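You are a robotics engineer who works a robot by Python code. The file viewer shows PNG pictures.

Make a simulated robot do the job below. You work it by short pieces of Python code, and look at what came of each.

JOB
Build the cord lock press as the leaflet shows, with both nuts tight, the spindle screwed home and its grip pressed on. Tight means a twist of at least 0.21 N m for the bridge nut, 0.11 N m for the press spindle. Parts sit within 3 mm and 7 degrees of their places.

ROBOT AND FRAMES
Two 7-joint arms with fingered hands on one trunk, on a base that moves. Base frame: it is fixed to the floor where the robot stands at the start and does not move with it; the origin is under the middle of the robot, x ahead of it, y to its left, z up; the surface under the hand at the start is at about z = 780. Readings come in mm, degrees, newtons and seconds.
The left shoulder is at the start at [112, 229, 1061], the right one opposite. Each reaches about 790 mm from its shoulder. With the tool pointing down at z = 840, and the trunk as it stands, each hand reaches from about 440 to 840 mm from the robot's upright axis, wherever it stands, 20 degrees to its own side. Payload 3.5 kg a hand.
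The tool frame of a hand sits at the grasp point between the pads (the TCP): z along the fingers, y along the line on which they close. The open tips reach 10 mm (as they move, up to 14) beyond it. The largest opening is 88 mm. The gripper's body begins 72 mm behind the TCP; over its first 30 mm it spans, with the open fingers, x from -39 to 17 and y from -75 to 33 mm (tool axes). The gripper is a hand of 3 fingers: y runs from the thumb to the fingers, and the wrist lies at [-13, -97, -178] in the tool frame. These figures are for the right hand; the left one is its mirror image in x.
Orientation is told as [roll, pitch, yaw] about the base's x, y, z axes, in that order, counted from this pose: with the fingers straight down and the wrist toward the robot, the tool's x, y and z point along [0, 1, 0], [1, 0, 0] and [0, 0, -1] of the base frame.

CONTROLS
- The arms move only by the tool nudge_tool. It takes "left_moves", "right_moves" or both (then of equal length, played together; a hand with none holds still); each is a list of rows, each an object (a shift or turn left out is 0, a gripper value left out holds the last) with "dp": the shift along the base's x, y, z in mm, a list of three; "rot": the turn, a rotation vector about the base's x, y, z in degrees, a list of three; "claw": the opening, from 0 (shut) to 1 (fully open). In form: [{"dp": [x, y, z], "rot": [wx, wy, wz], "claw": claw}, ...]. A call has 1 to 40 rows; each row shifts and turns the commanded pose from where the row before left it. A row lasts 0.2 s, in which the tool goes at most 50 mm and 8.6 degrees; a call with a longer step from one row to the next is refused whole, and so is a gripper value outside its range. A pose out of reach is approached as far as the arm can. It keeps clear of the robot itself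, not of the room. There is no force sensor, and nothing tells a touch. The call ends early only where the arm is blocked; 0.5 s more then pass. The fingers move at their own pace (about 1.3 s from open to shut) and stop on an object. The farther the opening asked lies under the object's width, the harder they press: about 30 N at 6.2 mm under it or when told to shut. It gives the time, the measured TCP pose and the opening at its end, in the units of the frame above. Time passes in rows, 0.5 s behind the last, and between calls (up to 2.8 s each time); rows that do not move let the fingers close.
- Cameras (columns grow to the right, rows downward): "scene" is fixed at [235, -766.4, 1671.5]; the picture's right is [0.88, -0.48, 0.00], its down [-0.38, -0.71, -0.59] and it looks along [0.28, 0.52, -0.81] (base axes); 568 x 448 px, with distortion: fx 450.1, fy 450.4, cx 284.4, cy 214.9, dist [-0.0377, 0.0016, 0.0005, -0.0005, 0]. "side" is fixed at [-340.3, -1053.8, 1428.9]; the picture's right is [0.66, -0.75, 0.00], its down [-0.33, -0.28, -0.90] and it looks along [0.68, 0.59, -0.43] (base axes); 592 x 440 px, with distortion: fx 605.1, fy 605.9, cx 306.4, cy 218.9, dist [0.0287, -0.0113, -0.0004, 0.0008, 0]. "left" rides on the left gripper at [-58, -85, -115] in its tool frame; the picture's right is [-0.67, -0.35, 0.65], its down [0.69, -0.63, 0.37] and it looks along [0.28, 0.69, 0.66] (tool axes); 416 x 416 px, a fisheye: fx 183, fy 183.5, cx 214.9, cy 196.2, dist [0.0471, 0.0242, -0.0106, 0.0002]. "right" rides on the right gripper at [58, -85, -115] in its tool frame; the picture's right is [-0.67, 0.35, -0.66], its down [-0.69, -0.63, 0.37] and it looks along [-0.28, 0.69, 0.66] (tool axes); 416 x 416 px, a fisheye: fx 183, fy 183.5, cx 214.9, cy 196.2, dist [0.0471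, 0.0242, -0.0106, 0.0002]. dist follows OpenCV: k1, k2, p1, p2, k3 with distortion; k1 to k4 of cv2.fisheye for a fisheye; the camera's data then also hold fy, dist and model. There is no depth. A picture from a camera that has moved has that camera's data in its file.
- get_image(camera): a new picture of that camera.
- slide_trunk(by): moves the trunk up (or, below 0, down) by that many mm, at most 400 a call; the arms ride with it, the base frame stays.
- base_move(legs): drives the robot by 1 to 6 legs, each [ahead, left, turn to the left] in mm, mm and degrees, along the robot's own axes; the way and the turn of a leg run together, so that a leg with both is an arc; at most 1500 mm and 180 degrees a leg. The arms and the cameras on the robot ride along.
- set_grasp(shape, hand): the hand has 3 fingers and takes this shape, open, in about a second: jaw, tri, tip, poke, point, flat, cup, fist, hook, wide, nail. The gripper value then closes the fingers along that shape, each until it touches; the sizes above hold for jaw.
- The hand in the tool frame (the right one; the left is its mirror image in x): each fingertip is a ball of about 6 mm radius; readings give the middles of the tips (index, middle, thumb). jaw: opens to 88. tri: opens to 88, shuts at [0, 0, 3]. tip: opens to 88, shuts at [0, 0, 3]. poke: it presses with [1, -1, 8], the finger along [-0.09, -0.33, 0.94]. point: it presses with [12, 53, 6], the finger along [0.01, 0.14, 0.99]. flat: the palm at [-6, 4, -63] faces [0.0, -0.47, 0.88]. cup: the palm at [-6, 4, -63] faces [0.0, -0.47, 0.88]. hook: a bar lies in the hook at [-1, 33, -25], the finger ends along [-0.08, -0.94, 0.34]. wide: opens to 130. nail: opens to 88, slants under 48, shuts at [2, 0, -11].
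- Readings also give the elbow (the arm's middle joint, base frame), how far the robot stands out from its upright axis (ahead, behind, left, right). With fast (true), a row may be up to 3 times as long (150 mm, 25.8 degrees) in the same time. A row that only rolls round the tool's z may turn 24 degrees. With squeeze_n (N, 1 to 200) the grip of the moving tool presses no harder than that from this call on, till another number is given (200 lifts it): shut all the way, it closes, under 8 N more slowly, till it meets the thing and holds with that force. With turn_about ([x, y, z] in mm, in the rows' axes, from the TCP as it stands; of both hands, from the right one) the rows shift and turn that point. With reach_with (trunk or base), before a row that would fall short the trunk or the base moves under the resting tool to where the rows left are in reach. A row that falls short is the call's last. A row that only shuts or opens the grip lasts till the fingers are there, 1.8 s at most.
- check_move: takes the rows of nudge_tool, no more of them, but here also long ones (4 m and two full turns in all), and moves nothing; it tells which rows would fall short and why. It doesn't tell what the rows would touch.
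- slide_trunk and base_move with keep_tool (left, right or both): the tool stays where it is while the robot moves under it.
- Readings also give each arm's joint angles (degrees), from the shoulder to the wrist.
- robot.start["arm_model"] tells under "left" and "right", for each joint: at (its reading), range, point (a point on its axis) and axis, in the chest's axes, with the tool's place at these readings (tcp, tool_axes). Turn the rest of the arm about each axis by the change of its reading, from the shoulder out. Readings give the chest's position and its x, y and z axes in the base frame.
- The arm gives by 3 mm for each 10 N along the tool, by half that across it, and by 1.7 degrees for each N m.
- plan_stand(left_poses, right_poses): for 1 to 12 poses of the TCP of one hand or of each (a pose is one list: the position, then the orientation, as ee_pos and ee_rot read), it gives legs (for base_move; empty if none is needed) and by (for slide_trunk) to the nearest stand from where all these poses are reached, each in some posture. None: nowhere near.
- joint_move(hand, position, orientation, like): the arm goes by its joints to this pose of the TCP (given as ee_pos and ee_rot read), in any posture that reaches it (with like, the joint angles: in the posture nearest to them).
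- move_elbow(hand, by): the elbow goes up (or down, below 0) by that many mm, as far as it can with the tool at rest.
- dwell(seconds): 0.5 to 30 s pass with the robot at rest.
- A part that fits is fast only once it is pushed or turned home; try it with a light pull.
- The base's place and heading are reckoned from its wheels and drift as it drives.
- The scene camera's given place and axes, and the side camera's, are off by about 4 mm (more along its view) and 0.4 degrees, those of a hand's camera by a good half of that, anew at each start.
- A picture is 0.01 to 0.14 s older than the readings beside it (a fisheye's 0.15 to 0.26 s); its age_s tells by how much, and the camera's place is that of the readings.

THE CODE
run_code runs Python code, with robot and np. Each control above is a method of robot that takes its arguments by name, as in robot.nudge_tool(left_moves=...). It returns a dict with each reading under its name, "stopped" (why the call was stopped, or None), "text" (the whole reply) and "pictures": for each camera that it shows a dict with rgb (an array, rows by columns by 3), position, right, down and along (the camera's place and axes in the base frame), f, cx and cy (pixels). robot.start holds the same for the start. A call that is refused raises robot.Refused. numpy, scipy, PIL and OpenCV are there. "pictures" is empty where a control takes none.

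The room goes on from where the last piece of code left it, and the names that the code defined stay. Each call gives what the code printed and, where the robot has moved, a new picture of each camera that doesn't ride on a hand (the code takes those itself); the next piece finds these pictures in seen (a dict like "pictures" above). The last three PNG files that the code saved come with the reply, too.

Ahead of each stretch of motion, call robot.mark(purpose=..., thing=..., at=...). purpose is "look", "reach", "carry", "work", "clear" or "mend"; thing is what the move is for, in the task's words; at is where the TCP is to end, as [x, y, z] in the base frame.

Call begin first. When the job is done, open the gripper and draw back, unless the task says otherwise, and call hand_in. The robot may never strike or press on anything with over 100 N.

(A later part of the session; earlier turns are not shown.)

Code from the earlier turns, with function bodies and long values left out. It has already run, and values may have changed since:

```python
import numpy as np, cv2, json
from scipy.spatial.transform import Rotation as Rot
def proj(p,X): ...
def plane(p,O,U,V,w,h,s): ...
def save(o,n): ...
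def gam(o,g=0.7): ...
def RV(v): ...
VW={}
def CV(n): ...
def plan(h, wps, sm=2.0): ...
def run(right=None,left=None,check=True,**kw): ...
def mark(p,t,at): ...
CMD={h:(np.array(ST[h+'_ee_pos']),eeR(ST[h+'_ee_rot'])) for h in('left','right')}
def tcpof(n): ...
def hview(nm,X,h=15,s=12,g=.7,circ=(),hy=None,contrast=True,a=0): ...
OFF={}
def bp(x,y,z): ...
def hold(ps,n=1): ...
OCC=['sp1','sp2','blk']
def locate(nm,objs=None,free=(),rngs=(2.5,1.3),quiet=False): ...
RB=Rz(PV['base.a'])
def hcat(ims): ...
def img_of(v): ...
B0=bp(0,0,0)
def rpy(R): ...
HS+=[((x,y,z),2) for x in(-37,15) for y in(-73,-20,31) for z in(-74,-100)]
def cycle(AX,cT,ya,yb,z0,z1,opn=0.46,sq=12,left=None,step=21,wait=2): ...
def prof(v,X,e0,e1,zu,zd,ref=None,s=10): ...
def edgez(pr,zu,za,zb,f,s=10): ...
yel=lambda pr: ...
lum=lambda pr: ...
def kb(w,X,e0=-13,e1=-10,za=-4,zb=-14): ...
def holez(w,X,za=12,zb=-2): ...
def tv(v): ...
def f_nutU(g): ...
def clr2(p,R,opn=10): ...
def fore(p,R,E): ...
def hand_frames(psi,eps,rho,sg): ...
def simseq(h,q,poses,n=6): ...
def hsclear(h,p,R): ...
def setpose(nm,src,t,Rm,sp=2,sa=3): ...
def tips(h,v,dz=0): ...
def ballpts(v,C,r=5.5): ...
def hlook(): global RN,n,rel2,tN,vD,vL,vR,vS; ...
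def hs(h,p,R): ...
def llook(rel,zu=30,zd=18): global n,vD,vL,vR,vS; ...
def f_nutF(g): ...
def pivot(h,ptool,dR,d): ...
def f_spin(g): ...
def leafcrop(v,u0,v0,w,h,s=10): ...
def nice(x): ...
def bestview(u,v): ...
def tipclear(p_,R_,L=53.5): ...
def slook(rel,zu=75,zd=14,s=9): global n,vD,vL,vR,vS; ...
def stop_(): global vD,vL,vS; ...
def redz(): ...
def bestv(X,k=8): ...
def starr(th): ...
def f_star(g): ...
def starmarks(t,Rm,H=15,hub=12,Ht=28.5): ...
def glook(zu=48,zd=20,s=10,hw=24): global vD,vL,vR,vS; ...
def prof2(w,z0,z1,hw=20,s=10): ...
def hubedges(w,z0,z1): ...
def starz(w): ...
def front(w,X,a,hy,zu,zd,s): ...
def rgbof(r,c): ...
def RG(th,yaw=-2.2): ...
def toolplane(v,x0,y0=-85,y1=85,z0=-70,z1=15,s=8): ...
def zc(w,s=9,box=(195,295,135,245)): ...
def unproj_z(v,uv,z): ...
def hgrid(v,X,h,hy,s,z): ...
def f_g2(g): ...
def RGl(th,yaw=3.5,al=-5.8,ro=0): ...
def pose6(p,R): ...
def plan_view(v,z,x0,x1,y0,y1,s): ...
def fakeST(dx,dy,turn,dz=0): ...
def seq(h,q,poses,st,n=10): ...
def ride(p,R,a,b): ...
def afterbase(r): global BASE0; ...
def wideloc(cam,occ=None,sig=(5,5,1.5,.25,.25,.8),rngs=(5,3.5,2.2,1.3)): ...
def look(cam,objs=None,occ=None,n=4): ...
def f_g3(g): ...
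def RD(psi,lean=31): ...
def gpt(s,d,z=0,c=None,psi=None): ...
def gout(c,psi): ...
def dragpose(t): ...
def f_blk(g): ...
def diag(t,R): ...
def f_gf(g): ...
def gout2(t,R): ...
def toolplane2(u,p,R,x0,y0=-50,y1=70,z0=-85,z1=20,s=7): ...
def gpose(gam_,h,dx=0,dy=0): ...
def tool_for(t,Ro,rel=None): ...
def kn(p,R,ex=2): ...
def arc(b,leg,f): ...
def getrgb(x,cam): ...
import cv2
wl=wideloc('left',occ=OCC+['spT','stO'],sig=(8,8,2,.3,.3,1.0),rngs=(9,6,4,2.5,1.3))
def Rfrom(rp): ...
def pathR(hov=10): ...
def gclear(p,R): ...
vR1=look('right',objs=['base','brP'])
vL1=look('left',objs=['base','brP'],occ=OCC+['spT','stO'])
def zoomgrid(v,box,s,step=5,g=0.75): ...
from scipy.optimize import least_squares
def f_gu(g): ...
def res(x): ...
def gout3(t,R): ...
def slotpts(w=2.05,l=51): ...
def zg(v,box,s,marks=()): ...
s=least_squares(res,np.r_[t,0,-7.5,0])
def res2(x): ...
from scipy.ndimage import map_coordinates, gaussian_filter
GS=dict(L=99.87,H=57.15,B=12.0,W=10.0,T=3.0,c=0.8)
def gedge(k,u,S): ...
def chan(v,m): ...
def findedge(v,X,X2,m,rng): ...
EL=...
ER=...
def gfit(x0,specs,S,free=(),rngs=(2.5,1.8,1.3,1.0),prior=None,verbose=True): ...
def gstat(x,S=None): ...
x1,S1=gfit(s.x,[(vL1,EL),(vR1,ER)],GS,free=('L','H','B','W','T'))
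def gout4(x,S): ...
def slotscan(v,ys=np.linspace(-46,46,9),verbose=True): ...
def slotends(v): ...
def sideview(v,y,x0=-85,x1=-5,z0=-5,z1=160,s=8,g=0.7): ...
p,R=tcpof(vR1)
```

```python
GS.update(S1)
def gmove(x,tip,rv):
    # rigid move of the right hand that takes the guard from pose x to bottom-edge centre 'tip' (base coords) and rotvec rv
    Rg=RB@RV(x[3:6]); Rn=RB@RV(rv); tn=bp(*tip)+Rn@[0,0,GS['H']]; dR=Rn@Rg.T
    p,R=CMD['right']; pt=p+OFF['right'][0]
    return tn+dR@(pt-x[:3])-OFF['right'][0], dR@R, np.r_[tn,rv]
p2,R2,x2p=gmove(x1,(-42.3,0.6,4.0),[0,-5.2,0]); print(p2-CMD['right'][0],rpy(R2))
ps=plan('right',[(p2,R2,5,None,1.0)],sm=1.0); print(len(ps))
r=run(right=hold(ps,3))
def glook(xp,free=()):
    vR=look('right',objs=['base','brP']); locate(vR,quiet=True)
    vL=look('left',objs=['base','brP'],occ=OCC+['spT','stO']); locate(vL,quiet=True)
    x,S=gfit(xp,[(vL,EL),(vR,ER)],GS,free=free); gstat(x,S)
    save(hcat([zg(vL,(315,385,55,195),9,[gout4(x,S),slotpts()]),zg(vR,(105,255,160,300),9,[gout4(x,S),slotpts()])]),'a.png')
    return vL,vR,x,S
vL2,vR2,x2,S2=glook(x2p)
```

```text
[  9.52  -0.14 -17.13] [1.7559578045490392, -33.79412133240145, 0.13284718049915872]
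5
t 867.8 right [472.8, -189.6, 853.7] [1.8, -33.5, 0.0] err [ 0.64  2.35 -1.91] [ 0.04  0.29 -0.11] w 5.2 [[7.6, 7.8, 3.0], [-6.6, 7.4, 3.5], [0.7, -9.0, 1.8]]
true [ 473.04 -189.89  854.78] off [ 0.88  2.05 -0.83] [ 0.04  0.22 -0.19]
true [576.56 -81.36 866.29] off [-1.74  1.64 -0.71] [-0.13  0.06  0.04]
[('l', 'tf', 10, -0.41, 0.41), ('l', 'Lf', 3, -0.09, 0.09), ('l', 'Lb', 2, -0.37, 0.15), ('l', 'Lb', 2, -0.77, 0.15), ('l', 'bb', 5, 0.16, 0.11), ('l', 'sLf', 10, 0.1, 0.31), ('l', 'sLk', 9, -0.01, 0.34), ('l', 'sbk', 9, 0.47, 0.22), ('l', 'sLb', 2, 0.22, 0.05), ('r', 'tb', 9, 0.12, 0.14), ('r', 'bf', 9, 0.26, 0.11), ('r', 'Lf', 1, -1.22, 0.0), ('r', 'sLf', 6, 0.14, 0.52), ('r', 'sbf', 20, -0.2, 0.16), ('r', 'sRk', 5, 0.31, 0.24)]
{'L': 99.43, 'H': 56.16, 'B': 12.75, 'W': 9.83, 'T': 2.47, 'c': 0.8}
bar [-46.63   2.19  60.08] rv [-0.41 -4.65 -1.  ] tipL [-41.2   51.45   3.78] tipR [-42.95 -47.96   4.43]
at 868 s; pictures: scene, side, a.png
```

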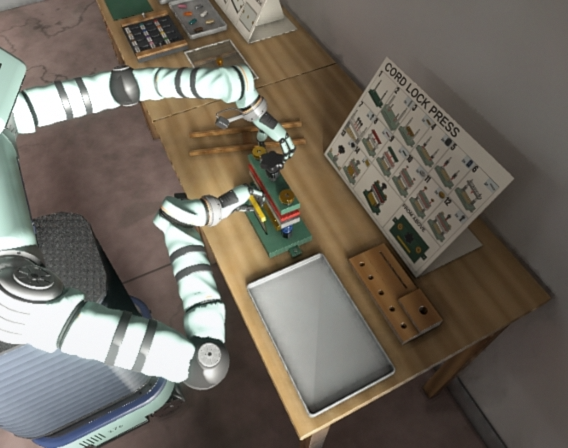

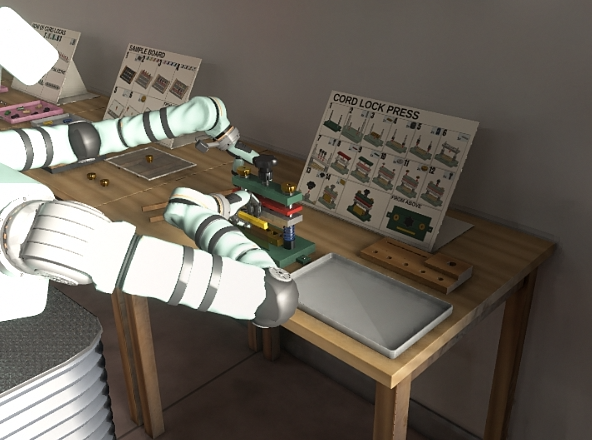

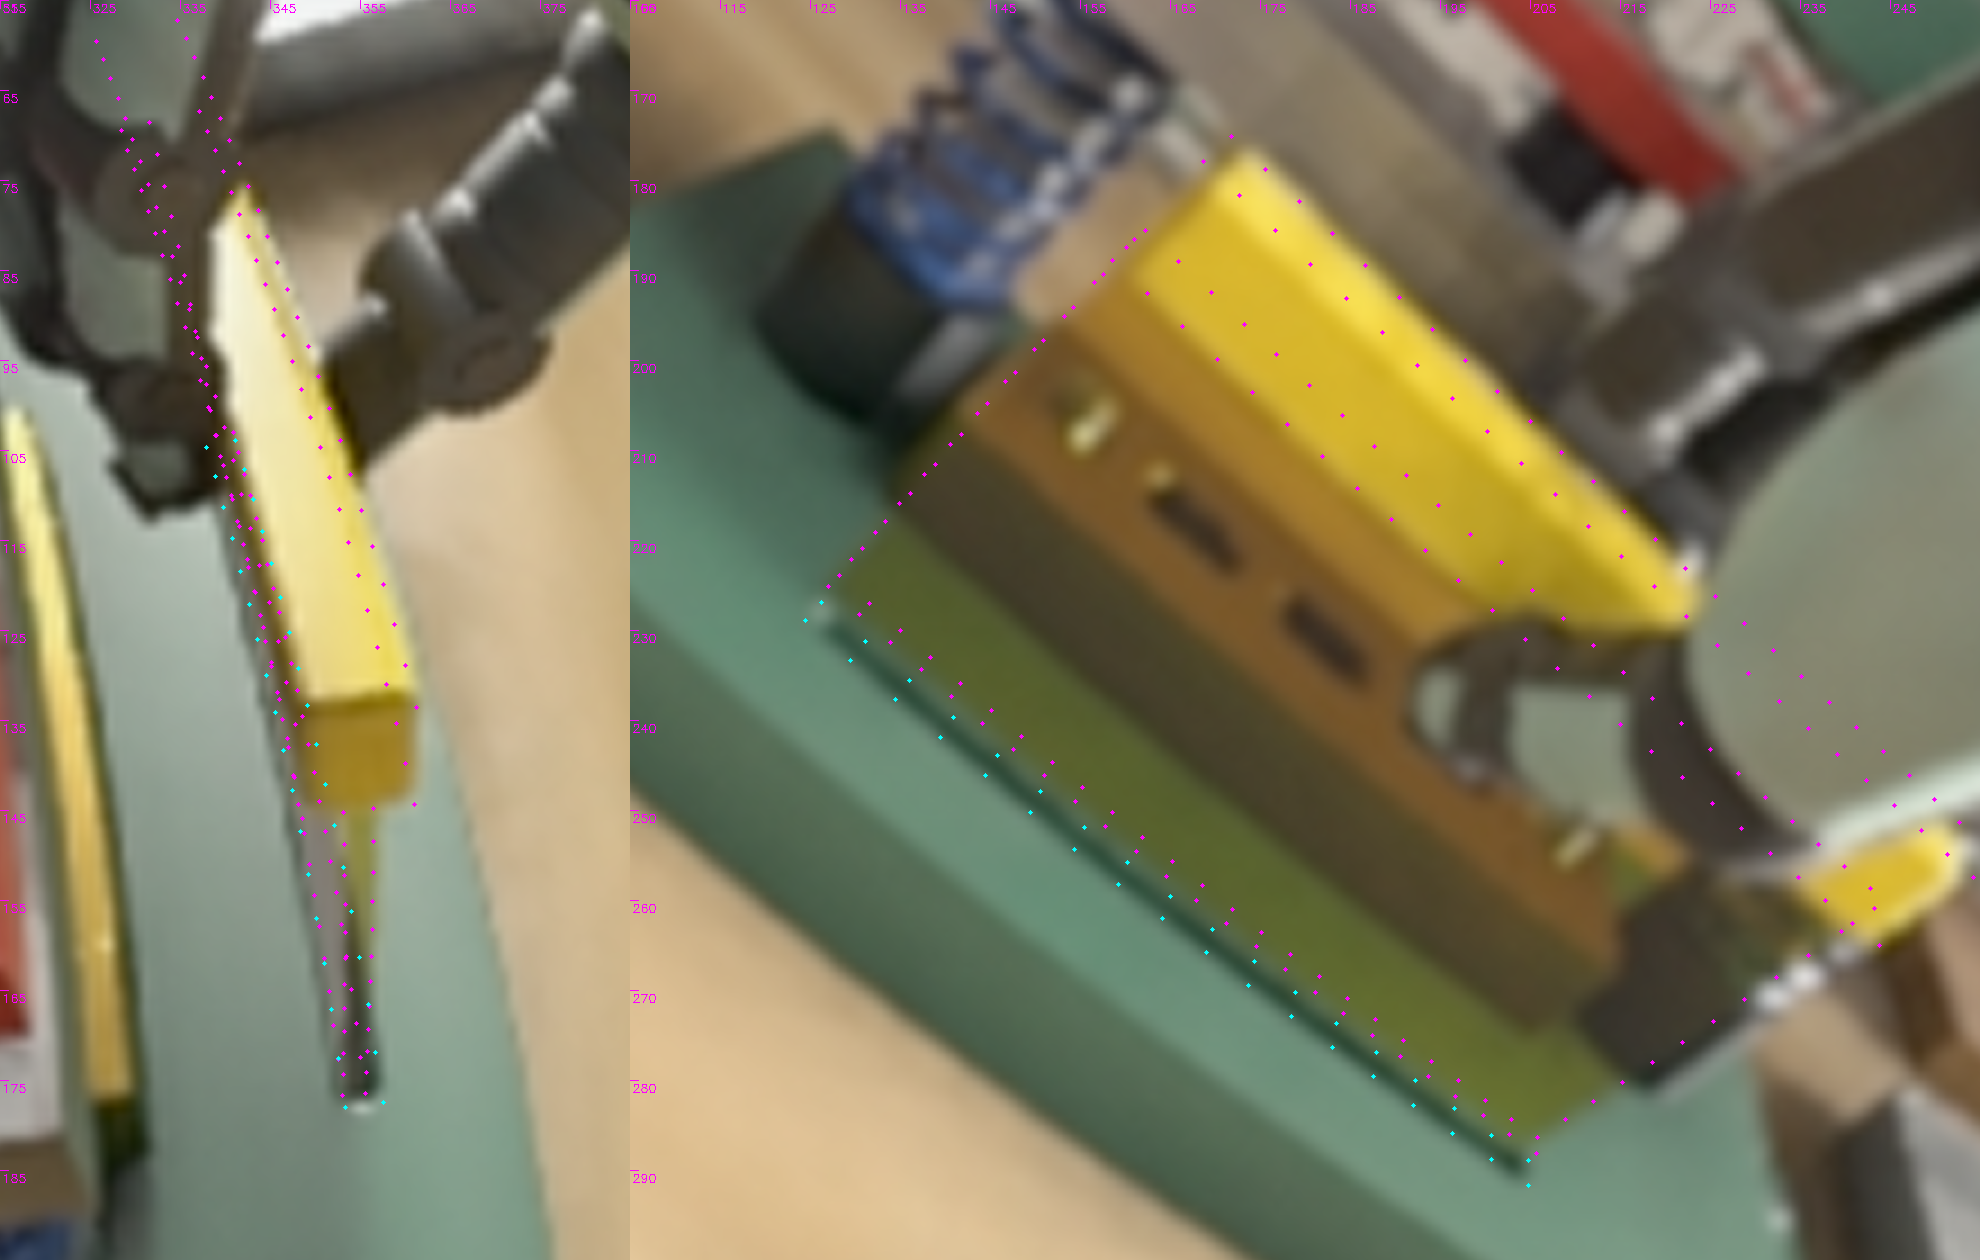

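```python
def relof(x,v):
    p,R=tcpof(v); return R.T@(x[:3]-p),R.T@RB@RV(x[3:6])
def xof(rel,v):
    p,R=tcpof(v); return np.r_[p+R@rel[0],Rot.from_matrix(RB.T@R@rel[1]).as_rotvec(degrees=True)]
rel1=relof(x1,vR1); xa=xof(rel1,vR2); gstat(xa)
EL2=[('tf',-5,47,12,'b'),('Lt',-3,3,3,'g'),('Lf',-4,4,3,'b'),('Lb',-4,-2.7,2,'b'),('bb',25,47,6,'y'),('sLf',-38,-10,8,'lr'),('sLk',-22,-10,4,'lr')]
ER2=[('tb',10,47,9,'y'),('bf',14,47,9,'g'),('Lf',-4,4,3,'y'),('sLf',-53,-42,5,'lr'),('sLf',-18,-9,4,'lr'),('sbf',-47,45,20,'lr'),('sRk',-54,-47,4,'lr'),('Rk',-4,4,3,'y')]
xb,_=gfit(xa,[(vL2,EL2),(vR2,ER2)],GS); gstat(xb)
xc,_=gfit(xa,[(vR2,ER2)],GS,prior=(xa,np.array([1,1,1,1,1,1.]))); gstat(xc)
xd,_=gfit(x1,[(vR1,ER2[:3]+ER2[4:])],GS,prior=(x1,np.array([1,1,1,1,1,1.]))); gstat(xd)
slotscan(vR2,ys=np.linspace(-40,40,5))
A=sideview(vL2,-8,z1=130,x0=-70,s=9); B=sideview(vL2,50,z1=130,x0=-70,s=9)
save(hcat([A,B,zg(vL2,(330,380,95,185),13.5,[gout4(xb,GS),slotpts()])]),'a.png')
```

```text
bar [-46.35   1.45  59.56] rv [ 0.01 -4.97 -0.18] tipL [-41.33  51.17   3.62] tipR [-41.64 -48.26   3.59]
[('l', 'tf', 9, -0.05, 0.33), ('l', 'Lt', 3, -0.55, 0.14), ('l', 'Lf', 3, -0.02, 0.05), ('l', 'Lb', 2, 0.8, 0.15), ('l', 'bb', 1, 0.8, 0.0), ('l', 'sLf', 8, 0.05, 0.16), ('l', 'sLk', 4, -0.15, 0.09), ('r', 'tb', 9, 0.0, 0.12), ('r', 'bf', 9, 0.01, 0.08), ('r', 'Lf', 3, 0.05, 0.17), ('r', 'sLf', 4, -0.13, 0.25), ('r', 'sLf', 3, 0.04, 0.25), ('r', 'sbf', 20, 0.0, 0.15), ('r', 'sRk', 4, -0.02, 0.07)]
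{'L': 99.43, 'H': 56.16, 'B': 12.75, 'W': 9.83, 'T': 2.47, 'c': 0.8}
bar [-46.13   1.11  59.64] rv [ 0.19 -5.06 -0.11] tipL [-41.09  51.     3.86] tipR [-41.27 -48.42   3.53]
[('r', 'tb', 9, -0.06, 0.11), ('r', 'bf', 9, 0.04, 0.1), ('r', 'Lf', 3, -0.06, 0.17), ('r', 'sLf', 4, -0.09, 0.23), ('r', 'sLf', 3, 0.02, 0.24), ('r', 'sbf', 20, 0.01, 0.15), ('r', 'sRk', 4, 0.05, 0.11)]
{'L': 99.43, 'H': 56.16, 'B': 12.75, 'W': 9.83, 'T': 2.47, 'c': 0.8}
bar [-46.25   1.19  59.7 ] rv [ 0.13 -5.11 -0.16] tipL [-41.12  51.03   3.88] tipR [-41.38 -48.4    3.63]
[('r', 'tb', 9, -0.11, 0.16), ('r', 'bf', 9, 0.03, 0.18), ('r', 'Lf', 3, 0.09, 0.2), ('r', 'sLf', 4, -0.13, 0.04), ('r', 'sbf', 20, 0.02, 0.11), ('r', 'sRk', 4, -0.01, 0.07), ('r', 'Rk', 1, 0.96, 0.0)]
{'L': 99.43, 'H': 56.16, 'B': 12.75, 'W': 9.83, 'T': 2.47, 'c': 0.8}
bar [-56.16   0.33  76.97] rv [-0.2  -4.65 -2.49] tipL [-49.45  49.7   20.9 ] tipR [-53.78 -49.63  21.08]
[[-40.   -20.     0.    20.    40.  ]
 [-42.4  -42.15 -42.15 -42.   -42.15]
 [  4.1    4.2    4.2    4.1    3.8 ]
 [  0.47   0.52   0.49   0.46   0.45]]
at 868 s; pictures: a.png
```

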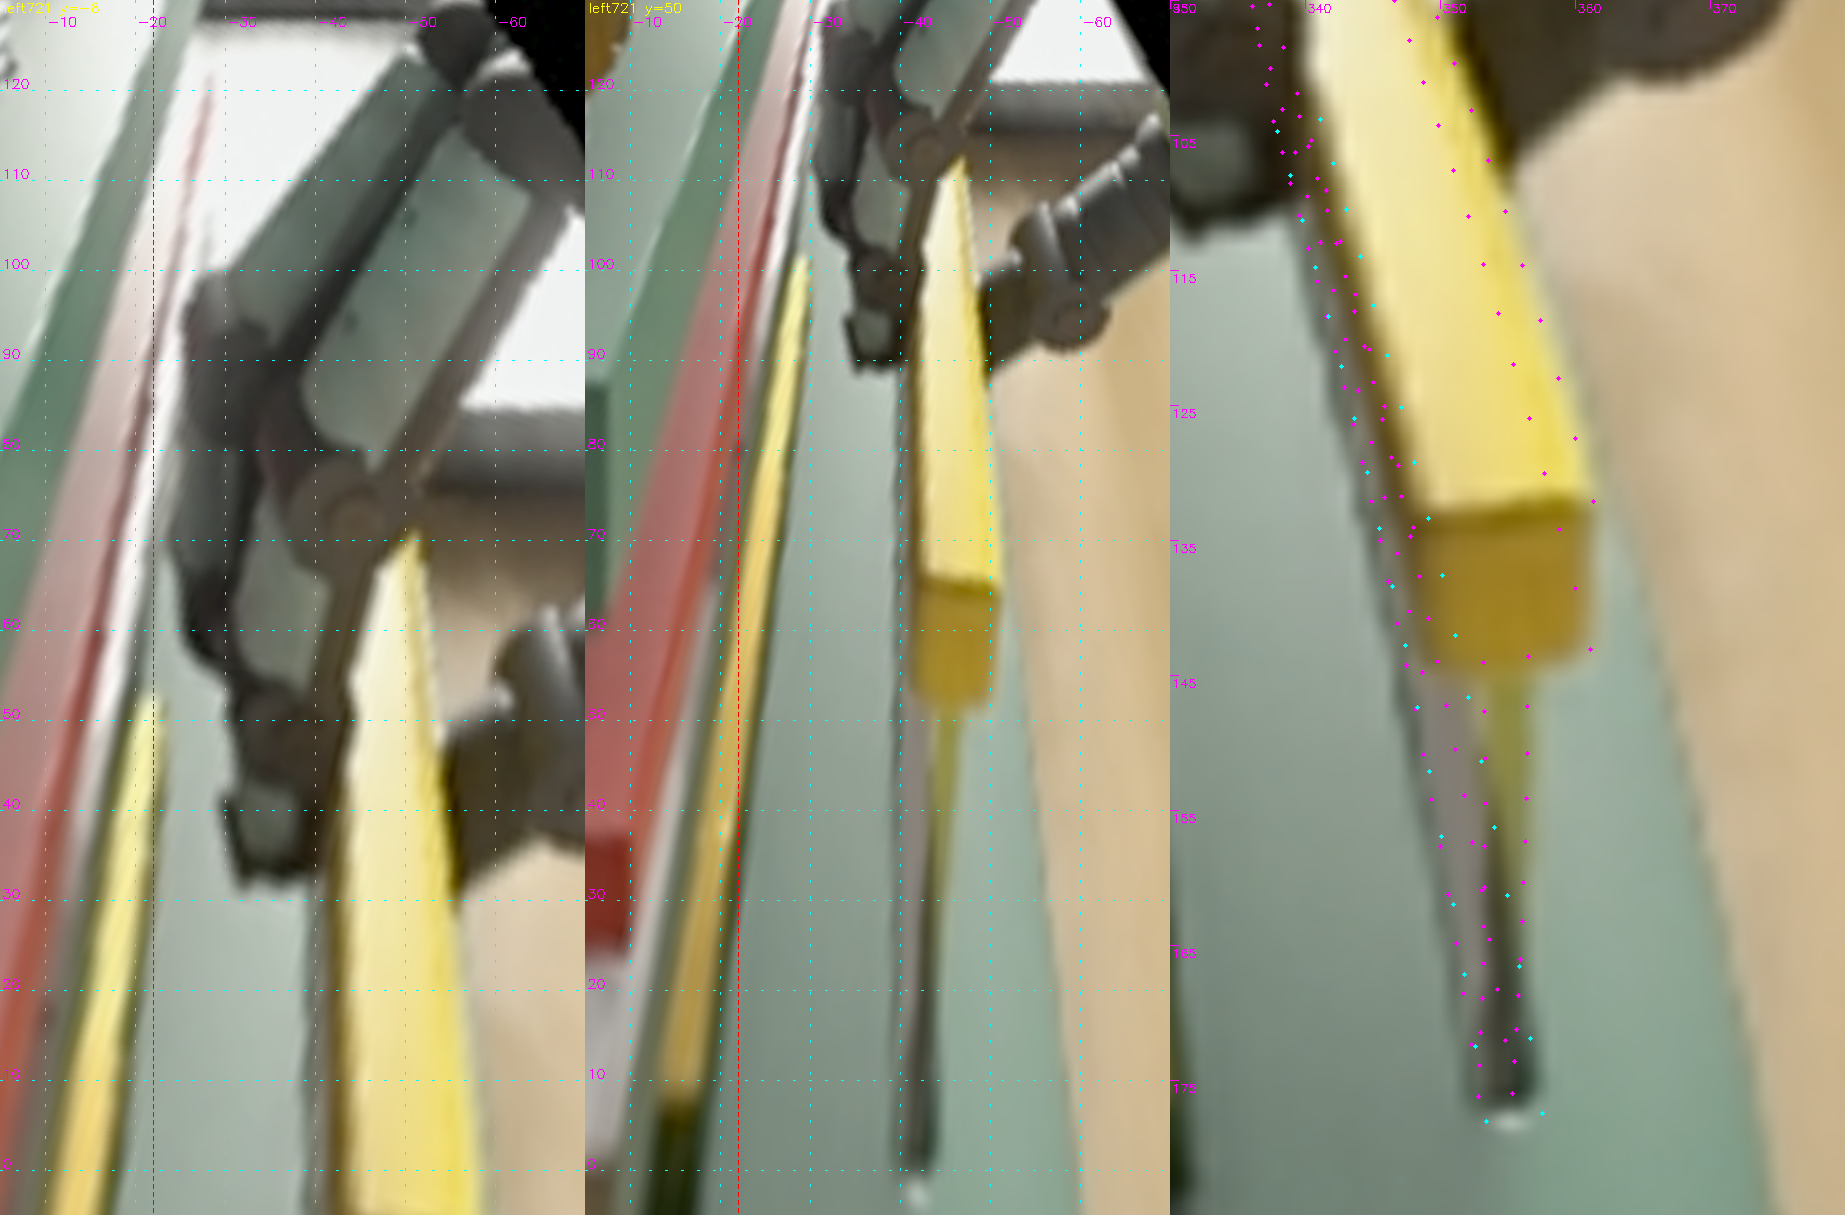

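```python
xm=(xa+xb+xc)/3
pa,Ra_,xpa=gmove(xm,(-42.15,0.6,2.2),[0,-5.05,0]); pb,Rb_,xpb=gmove(xm,(-41.9,0.6,-3.0),[0,-5.05,0])
print(pa-CMD['right'][0],pb-CMD['right'][0])
rel2=relof(xm,vR2)
ps=[[pa,Ra_,None]]+[[pa+(pb-pa)*k/3,Rb_,None] for k in (1,2,3)]
r=run(right=hold(ps,3))
def glook(rel,EL_=None,ER_=None):
    vR=look('right',objs=['base','brP']); locate(vR,quiet=True)
    vL=look('left',objs=['base','brP'],occ=OCC+['spT','stO']); locate(vL,quiet=True)
    xa=xof(rel,vR); print('rigid',end=' '); gstat(xa)
    x,S=gfit(xa,[(vL,EL_ or EL2),(vR,ER_ or ER3)],GS,prior=(xa,np.array([2,2,2,2,2,2.]))); gstat(x,S)
    save(hcat([zg(vL,(315,385,55,195),9,[gout4(x,S),slotpts()]),zg(vR,(105,255,160,300),9,[gout4(x,S),slotpts()])]),'a.png')
    return vL,vR,x
ER3=[('tb',10,47,9,'y'),('bf',14,47,9,'g'),('Lf',-4,4,3,'y'),('sLf',-48,-38,5,'lr'),('sLf',-16,-9,4,'lr'),('sRk',-48,-42,3,'lr'),('Rk',-4,4,3,'y')]
vL3,vR3,x3=glook(rel2)
```

```text
[-0.87 -0.63 -1.48] [-0.62 -0.64 -6.68]
t 869.3 right [473.4, -191.1, 847.7] [1.8, -33.5, 0.0] err [ 1.86  1.48 -1.22] [ 0.15  0.29 -0.25] w 7.1 [[7.8, 8.6, 3.3], [-6.6, 7.4, 3.5], [0.7, -9.0, 1.8]]
true [ 473.5  -191.64  848.08] off [ 1.95  0.94 -0.84] [ 0.2   0.28 -0.29]
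true [576.5  -81.35 866.45] off [-1.8   1.65 -0.55] [-0.1   0.08  0.05]
rigid bar [-45.72  -0.49  52.94] rv [ 0.15 -4.99 -0.11] tipL [-40.74  49.37  -2.88] tipR [-40.92 -50.06  -3.15]
[('l', 'tf', 11, 0.1, 0.34), ('l', 'Lt', 3, -0.73, 0.05), ('l', 'Lf', 3, 0.24, 0.09), ('l', 'Lb', 2, 0.71, 0.15), ('l', 'bb', 2, 0.47, 0.2), ('l', 'sLf', 8, 0.11, 0.18), ('l', 'sLk', 4, -0.15, 0.11), ('r', 'tb', 9, 0.21, 0.2), ('r', 'bf', 9, -0.09, 0.08), ('r', 'Lf', 3, -0.03, 0.14), ('r', 'sLf', 5, 0.04, 0.12), ('r', 'sLf', 3, -0.05, 0.3), ('r', 'sRk', 3, -0.06, 0.09), ('r', 'Rk', 2, 0.54, 0.15)]
{'L': 99.43, 'H': 56.16, 'B': 12.75, 'W': 9.83, 'T': 2.47, 'c': 0.8}
bar [-46.02  -0.92  53.89] rv [-0.12 -4.68  0.55] tipL [-41.91  48.7   -2.2 ] tipR [-40.96 -50.73  -1.96]
at 869 s; pictures: scene, side, a.png
```

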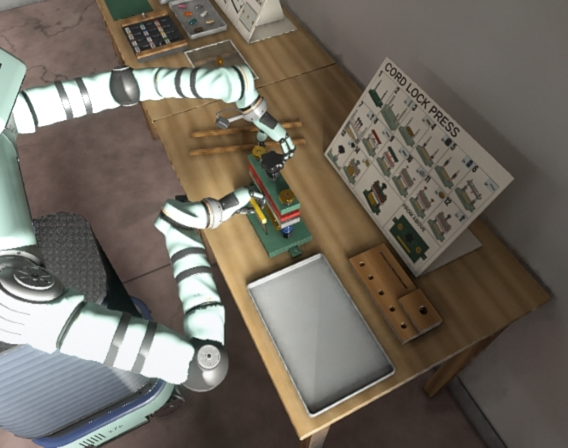

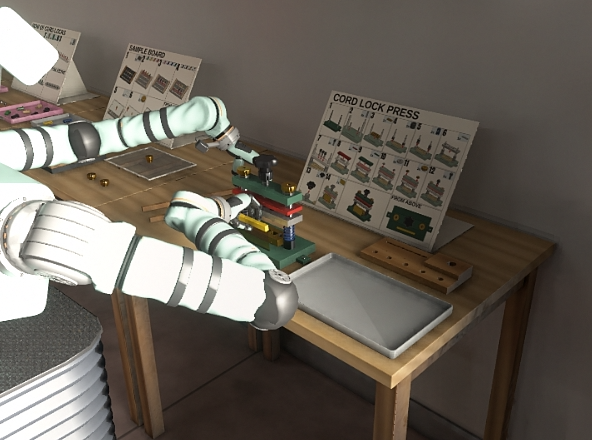

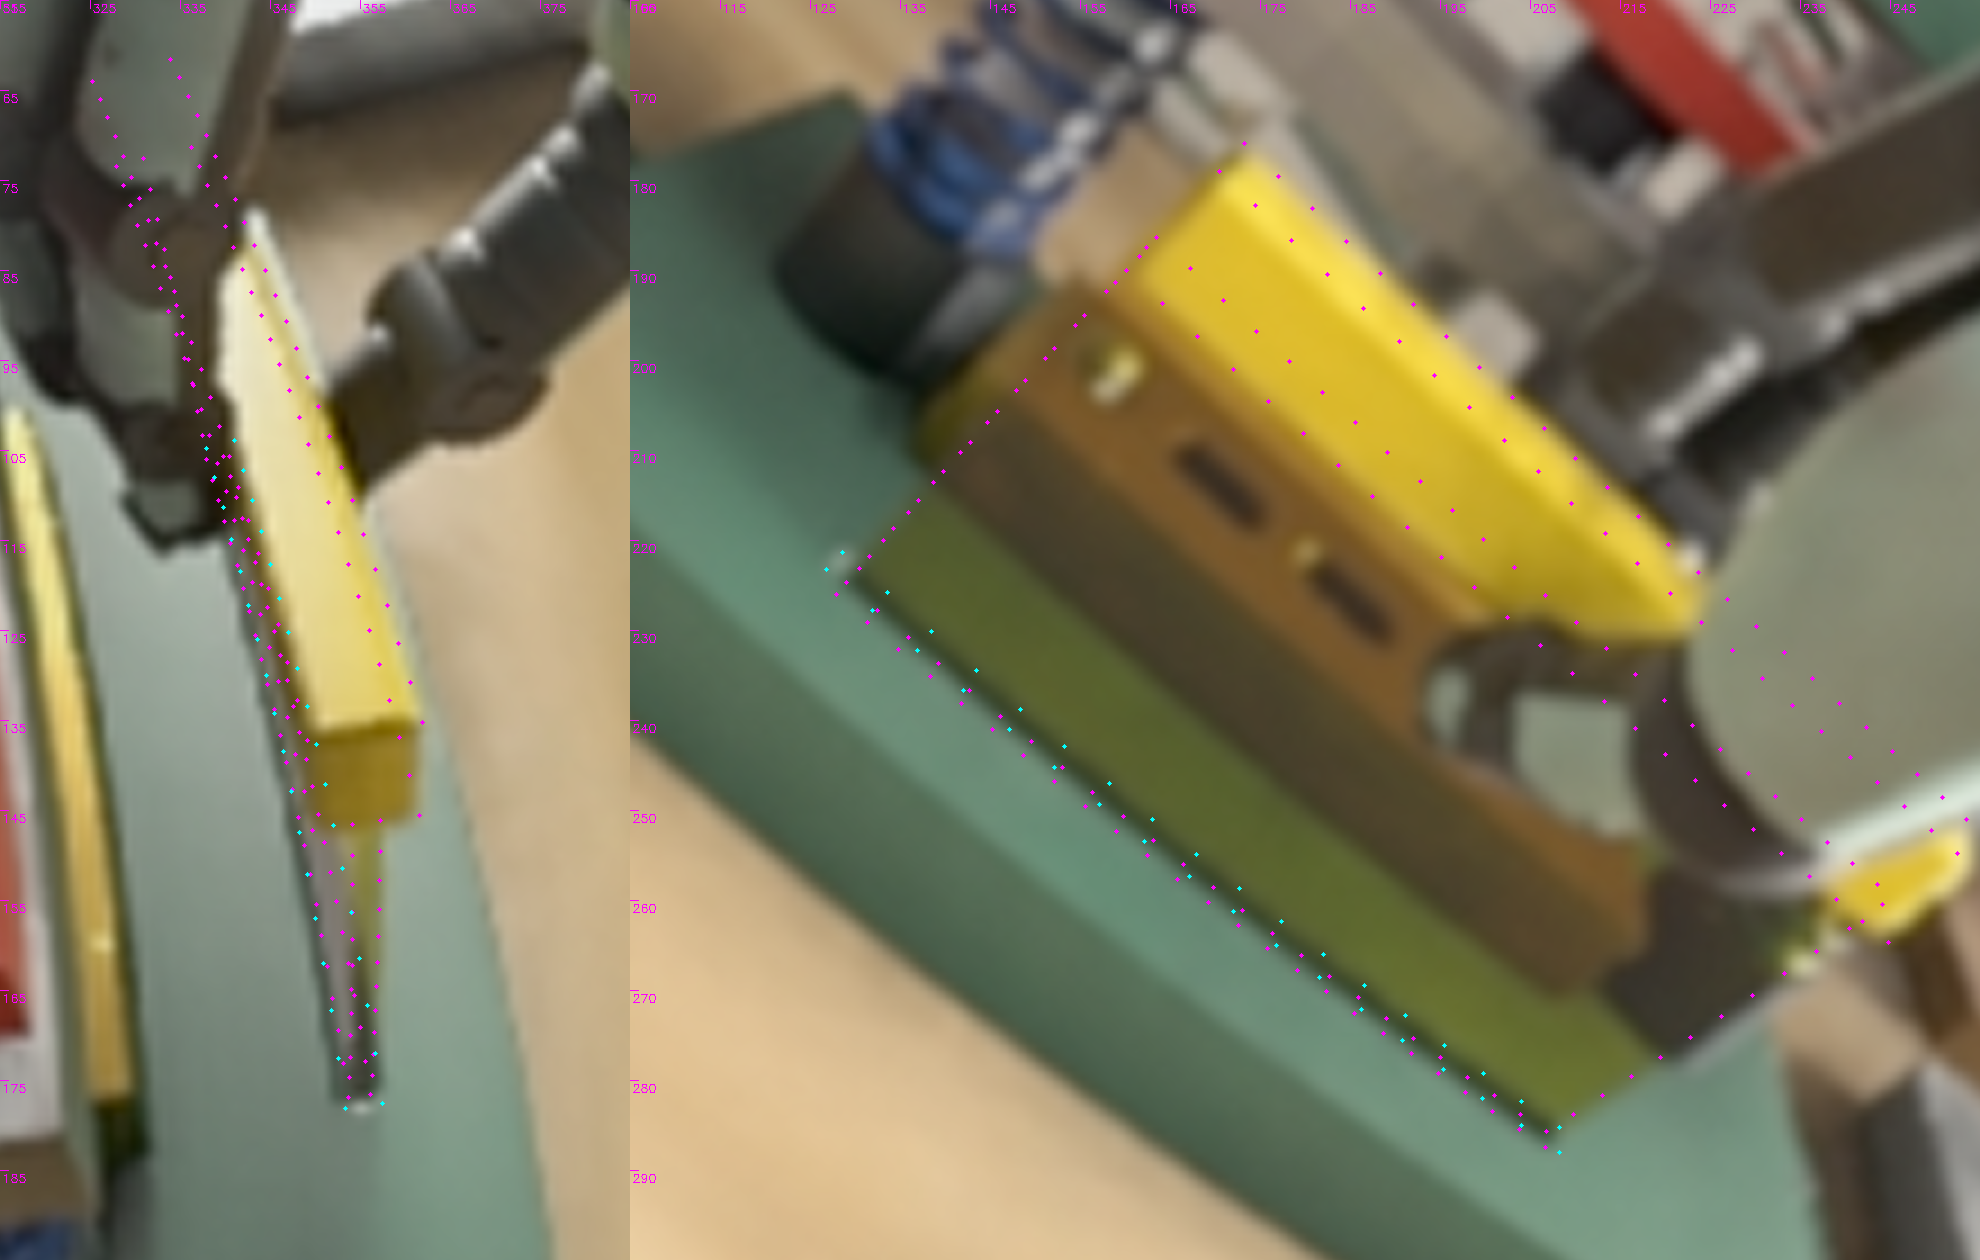

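```python
p,R=CMD['right']
ps=[[p+RB@[-0.3,1.2,-0.5],R,None],[p+RB@[-0.3,1.3,-2.2],R,None],[p+RB@[-0.1,1.3,-4.0],R,None]]
r=run(right=hold(ps,3))
rel3=relof(x3,vR3)
vL4,vR4,x4=glook(rel3)
print(relof(x4,vR4)[0],rel3[0],rel2[0])
```

```text
t 870.6 right [471.8, -190.7, 845.1] [1.7, -33.4, 0.0] err [0.31 0.58 0.18] [ 0.07  0.39 -0.31] w 7.8 [[7.8, 8.6, 3.3], [-8.1, 7.5, 2.9], [0.7, -9.0, 1.8]]
true [ 472.93 -190.17  844.34] off [ 1.43  1.11 -0.58] [ 0.25  0.32 -0.04]
true [576.51 -81.38 866.38] off [-1.79  1.62 -0.62] [-0.11  0.07  0.05]
rigid bar [-46.64   0.5   50.15] rv [-0.06 -4.64  0.8 ] tipL [-42.79  50.19  -5.91] tipR [-41.41 -49.23  -5.75]
[('l', 'tf', 9, 0.04, 0.42), ('l', 'Lf', 3, 0.21, 0.06), ('l', 'Lb', 2, 0.26, 0.2), ('l', 'bb', 2, 0.56, 0.2), ('l', 'sLf', 8, 0.03, 0.16), ('l', 'sLk', 4, -0.17, 0.09), ('r', 'tb', 9, -0.21, 0.11), ('r', 'bf', 9, 0.25, 0.17), ('r', 'Lf', 3, -0.31, 0.22), ('r', 'sLf', 5, -0.07, 0.2), ('r', 'sLf', 1, 0.64, 0.0), ('r', 'sRk', 3, 0.04, 0.05), ('r', 'Rk', 2, 0.25, 0.25)]
{'L': 99.43, 'H': 56.16, 'B': 12.75, 'W': 9.83, 'T': 2.47, 'c': 0.8}
bar [-46.68   0.82  50.24] rv [-1.27 -5.75  0.39] tipL [-41.33  49.3   -6.74] tipR [-40.77 -50.1   -4.51]
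[  0.79   2.1  -10.31] [  0.47   2.07 -10.24] [ 0.86  1.81 -9.25]
at 871 s; pictures: scene, side, a.png
```

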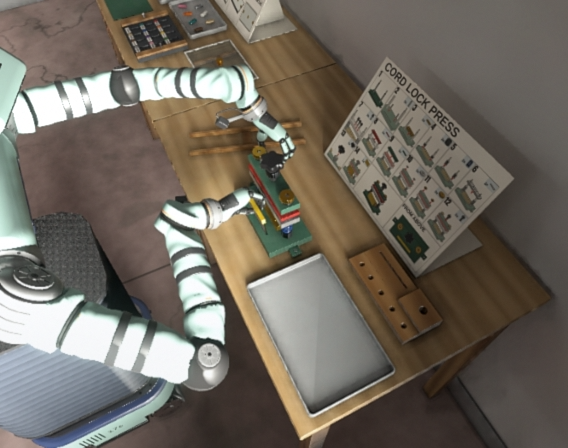

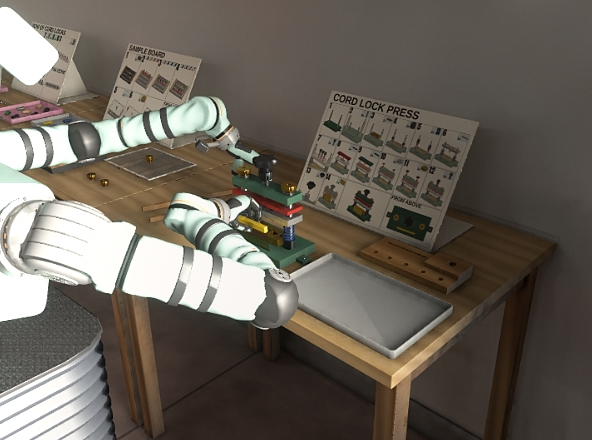

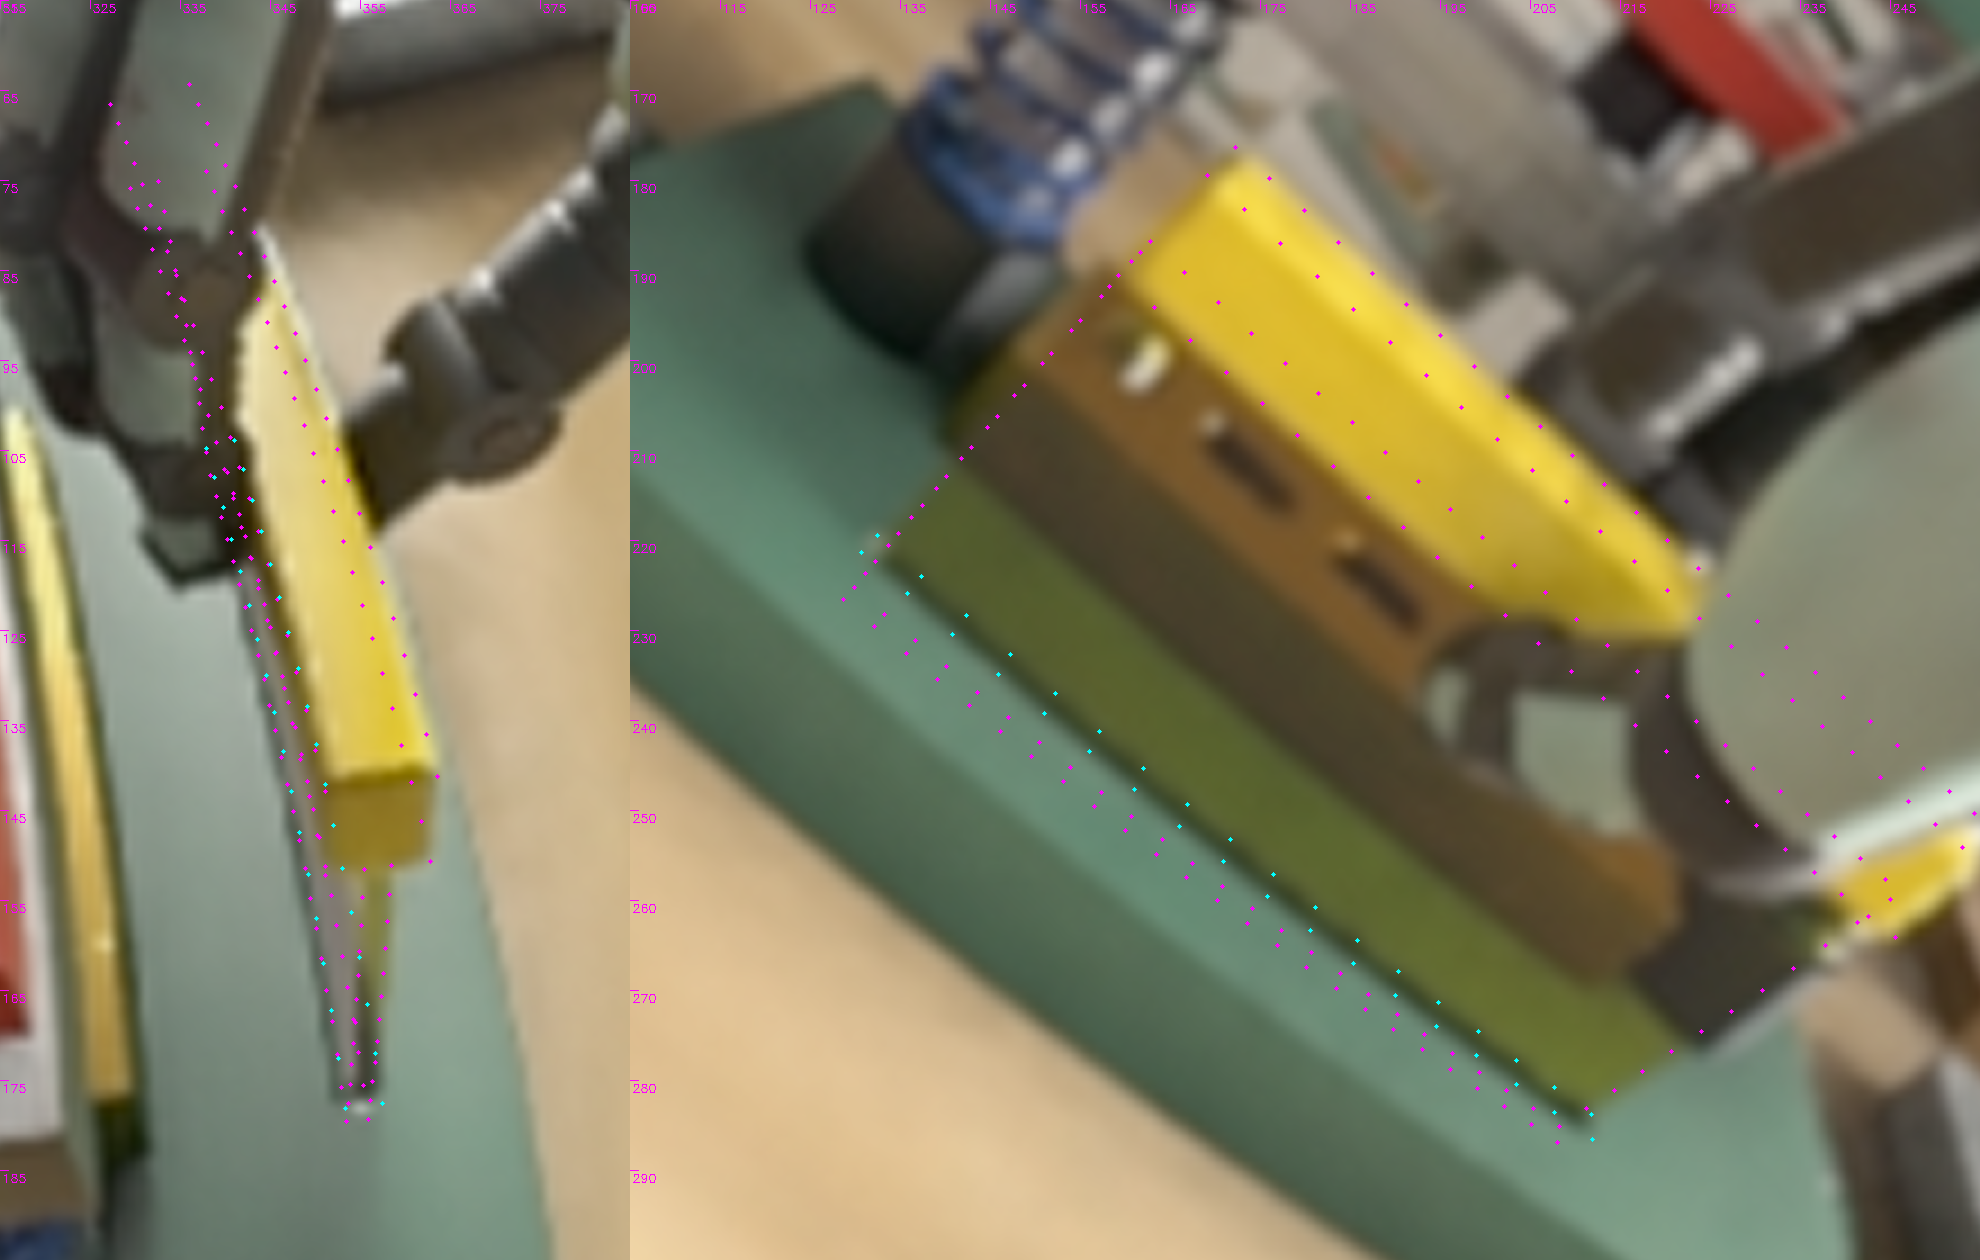

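```python
A=sideview(vL4,-10,z1=130,z0=20,x0=-85,s=9); B=sideview(vL4,6,z1=130,z0=20,x0=-85,s=9)
save(hcat([A,B]),'a.png')
p,R=tcpof(vR4)
for n,tp in zip(('index','middle','thumb'),VW[vR4]['st']['right_fingertips']):
    c=p+R@(np.array(tp)+[0,0,-3.3]); print(n,np.round(RB.T@(c-B0),1), 'in guard',np.round((RB@RV(x4[3:])).T@(c-x4[:3]),1))
print(VW[vR4]['st']['right_joint angles'])
```

```text
index [-36.    8.6  45.4] in guard [10.2  7.8 -5.7]
middle [-36.2  -7.3  44.7] in guard [ 9.8 -8.1 -6.7]
thumb [-51.1   0.8  36.8] in guard [ -5.7   0.3 -13. ]
[63.3, 51.8, -55.0, 127.9, 29.6, -101.2, 111.2]
at 871 s; pictures: a.png
```

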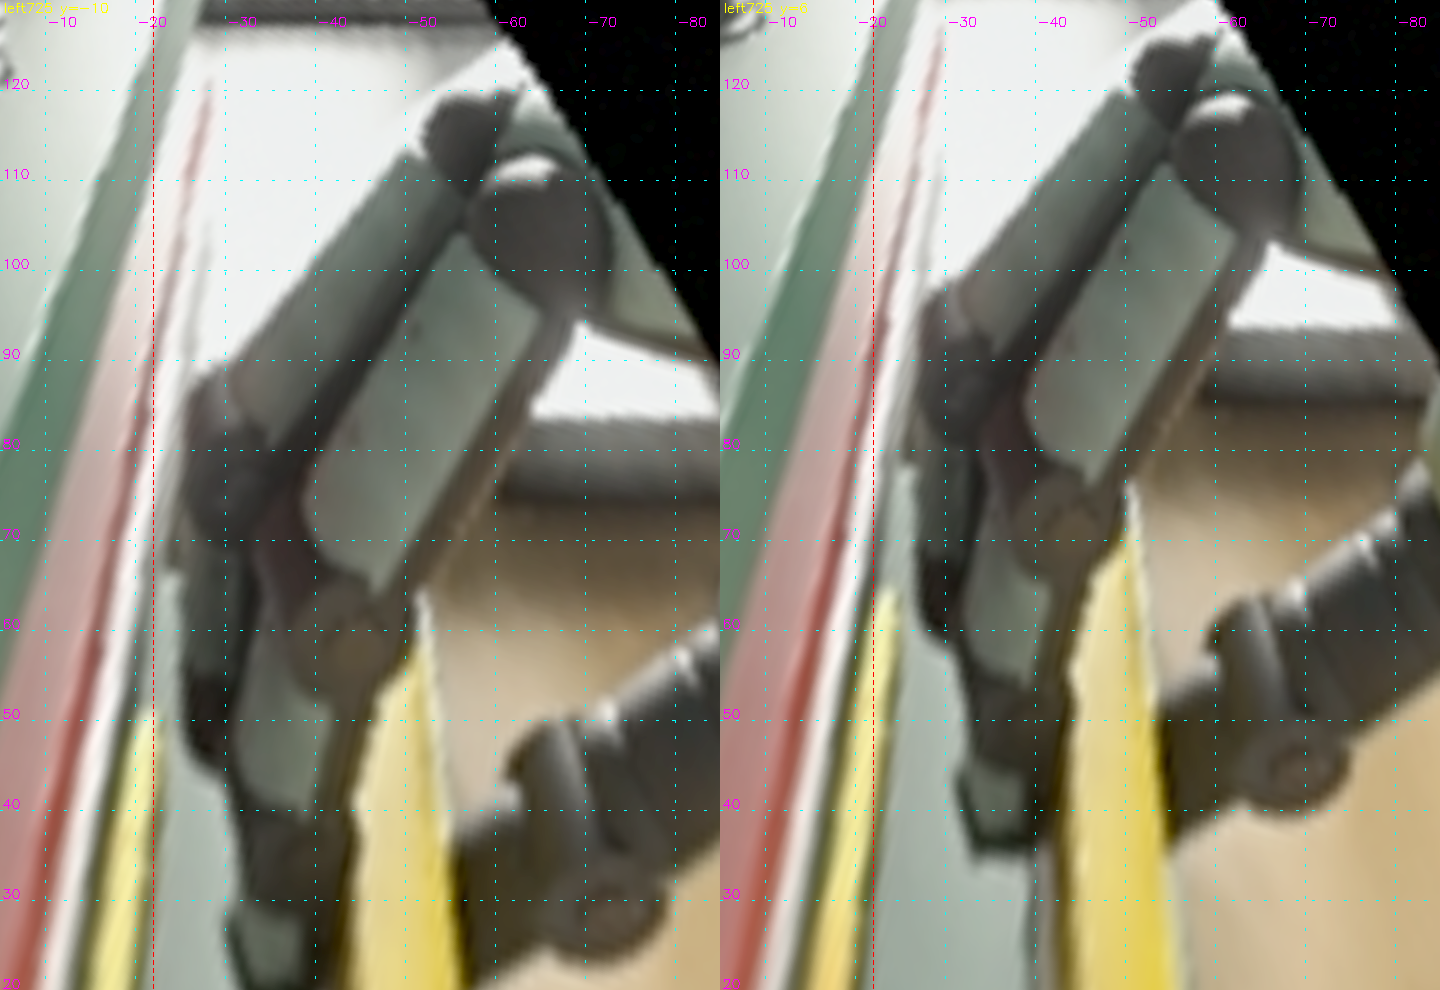

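```python
p,R=CMD['right']
mark('carry','guard',p+RB@[-1.5,0,0])
ps=[[p+RB@[-0.7,0,0],R,0.13],[p+RB@[-1.5,0,0],R,0.19]]
r=run(right=hold(ps,3))
vR5=look('right',objs=['base','brP']); locate(vR5,quiet=True)
vL5=look('left',objs=['base','brP'],occ=OCC+['spT','stO']); locate(vL5,quiet=True)
save(hcat([zg(vL5,(315,385,55,195),9,[gout4(x4,GS),slotpts()]),zg(vR5,(105,255,160,300),9,[gout4(x4,GS),slotpts()])]),'a.png')
```

```text
t 872.6 right [469.8, -190.6, 844.8] [1.7, -33.6, 0.0] err [-0.2   0.62 -0.12] [ 0.07  0.19 -0.31] w 17.9 [[8.0, 12.6, 2.5], [-8.5, 13.2, 2.6], [0.0, -13.8, 2.5]]
true [ 471.14 -190.37  844.77] off [ 1.15  0.86 -0.15] [ 0.19  0.2  -0.13]
true [576.41 -81.36 866.49] off [-1.89  1.64 -0.51] [-0.12  0.08  0.04]
at 873 s; pictures: scene, side, a.png
```

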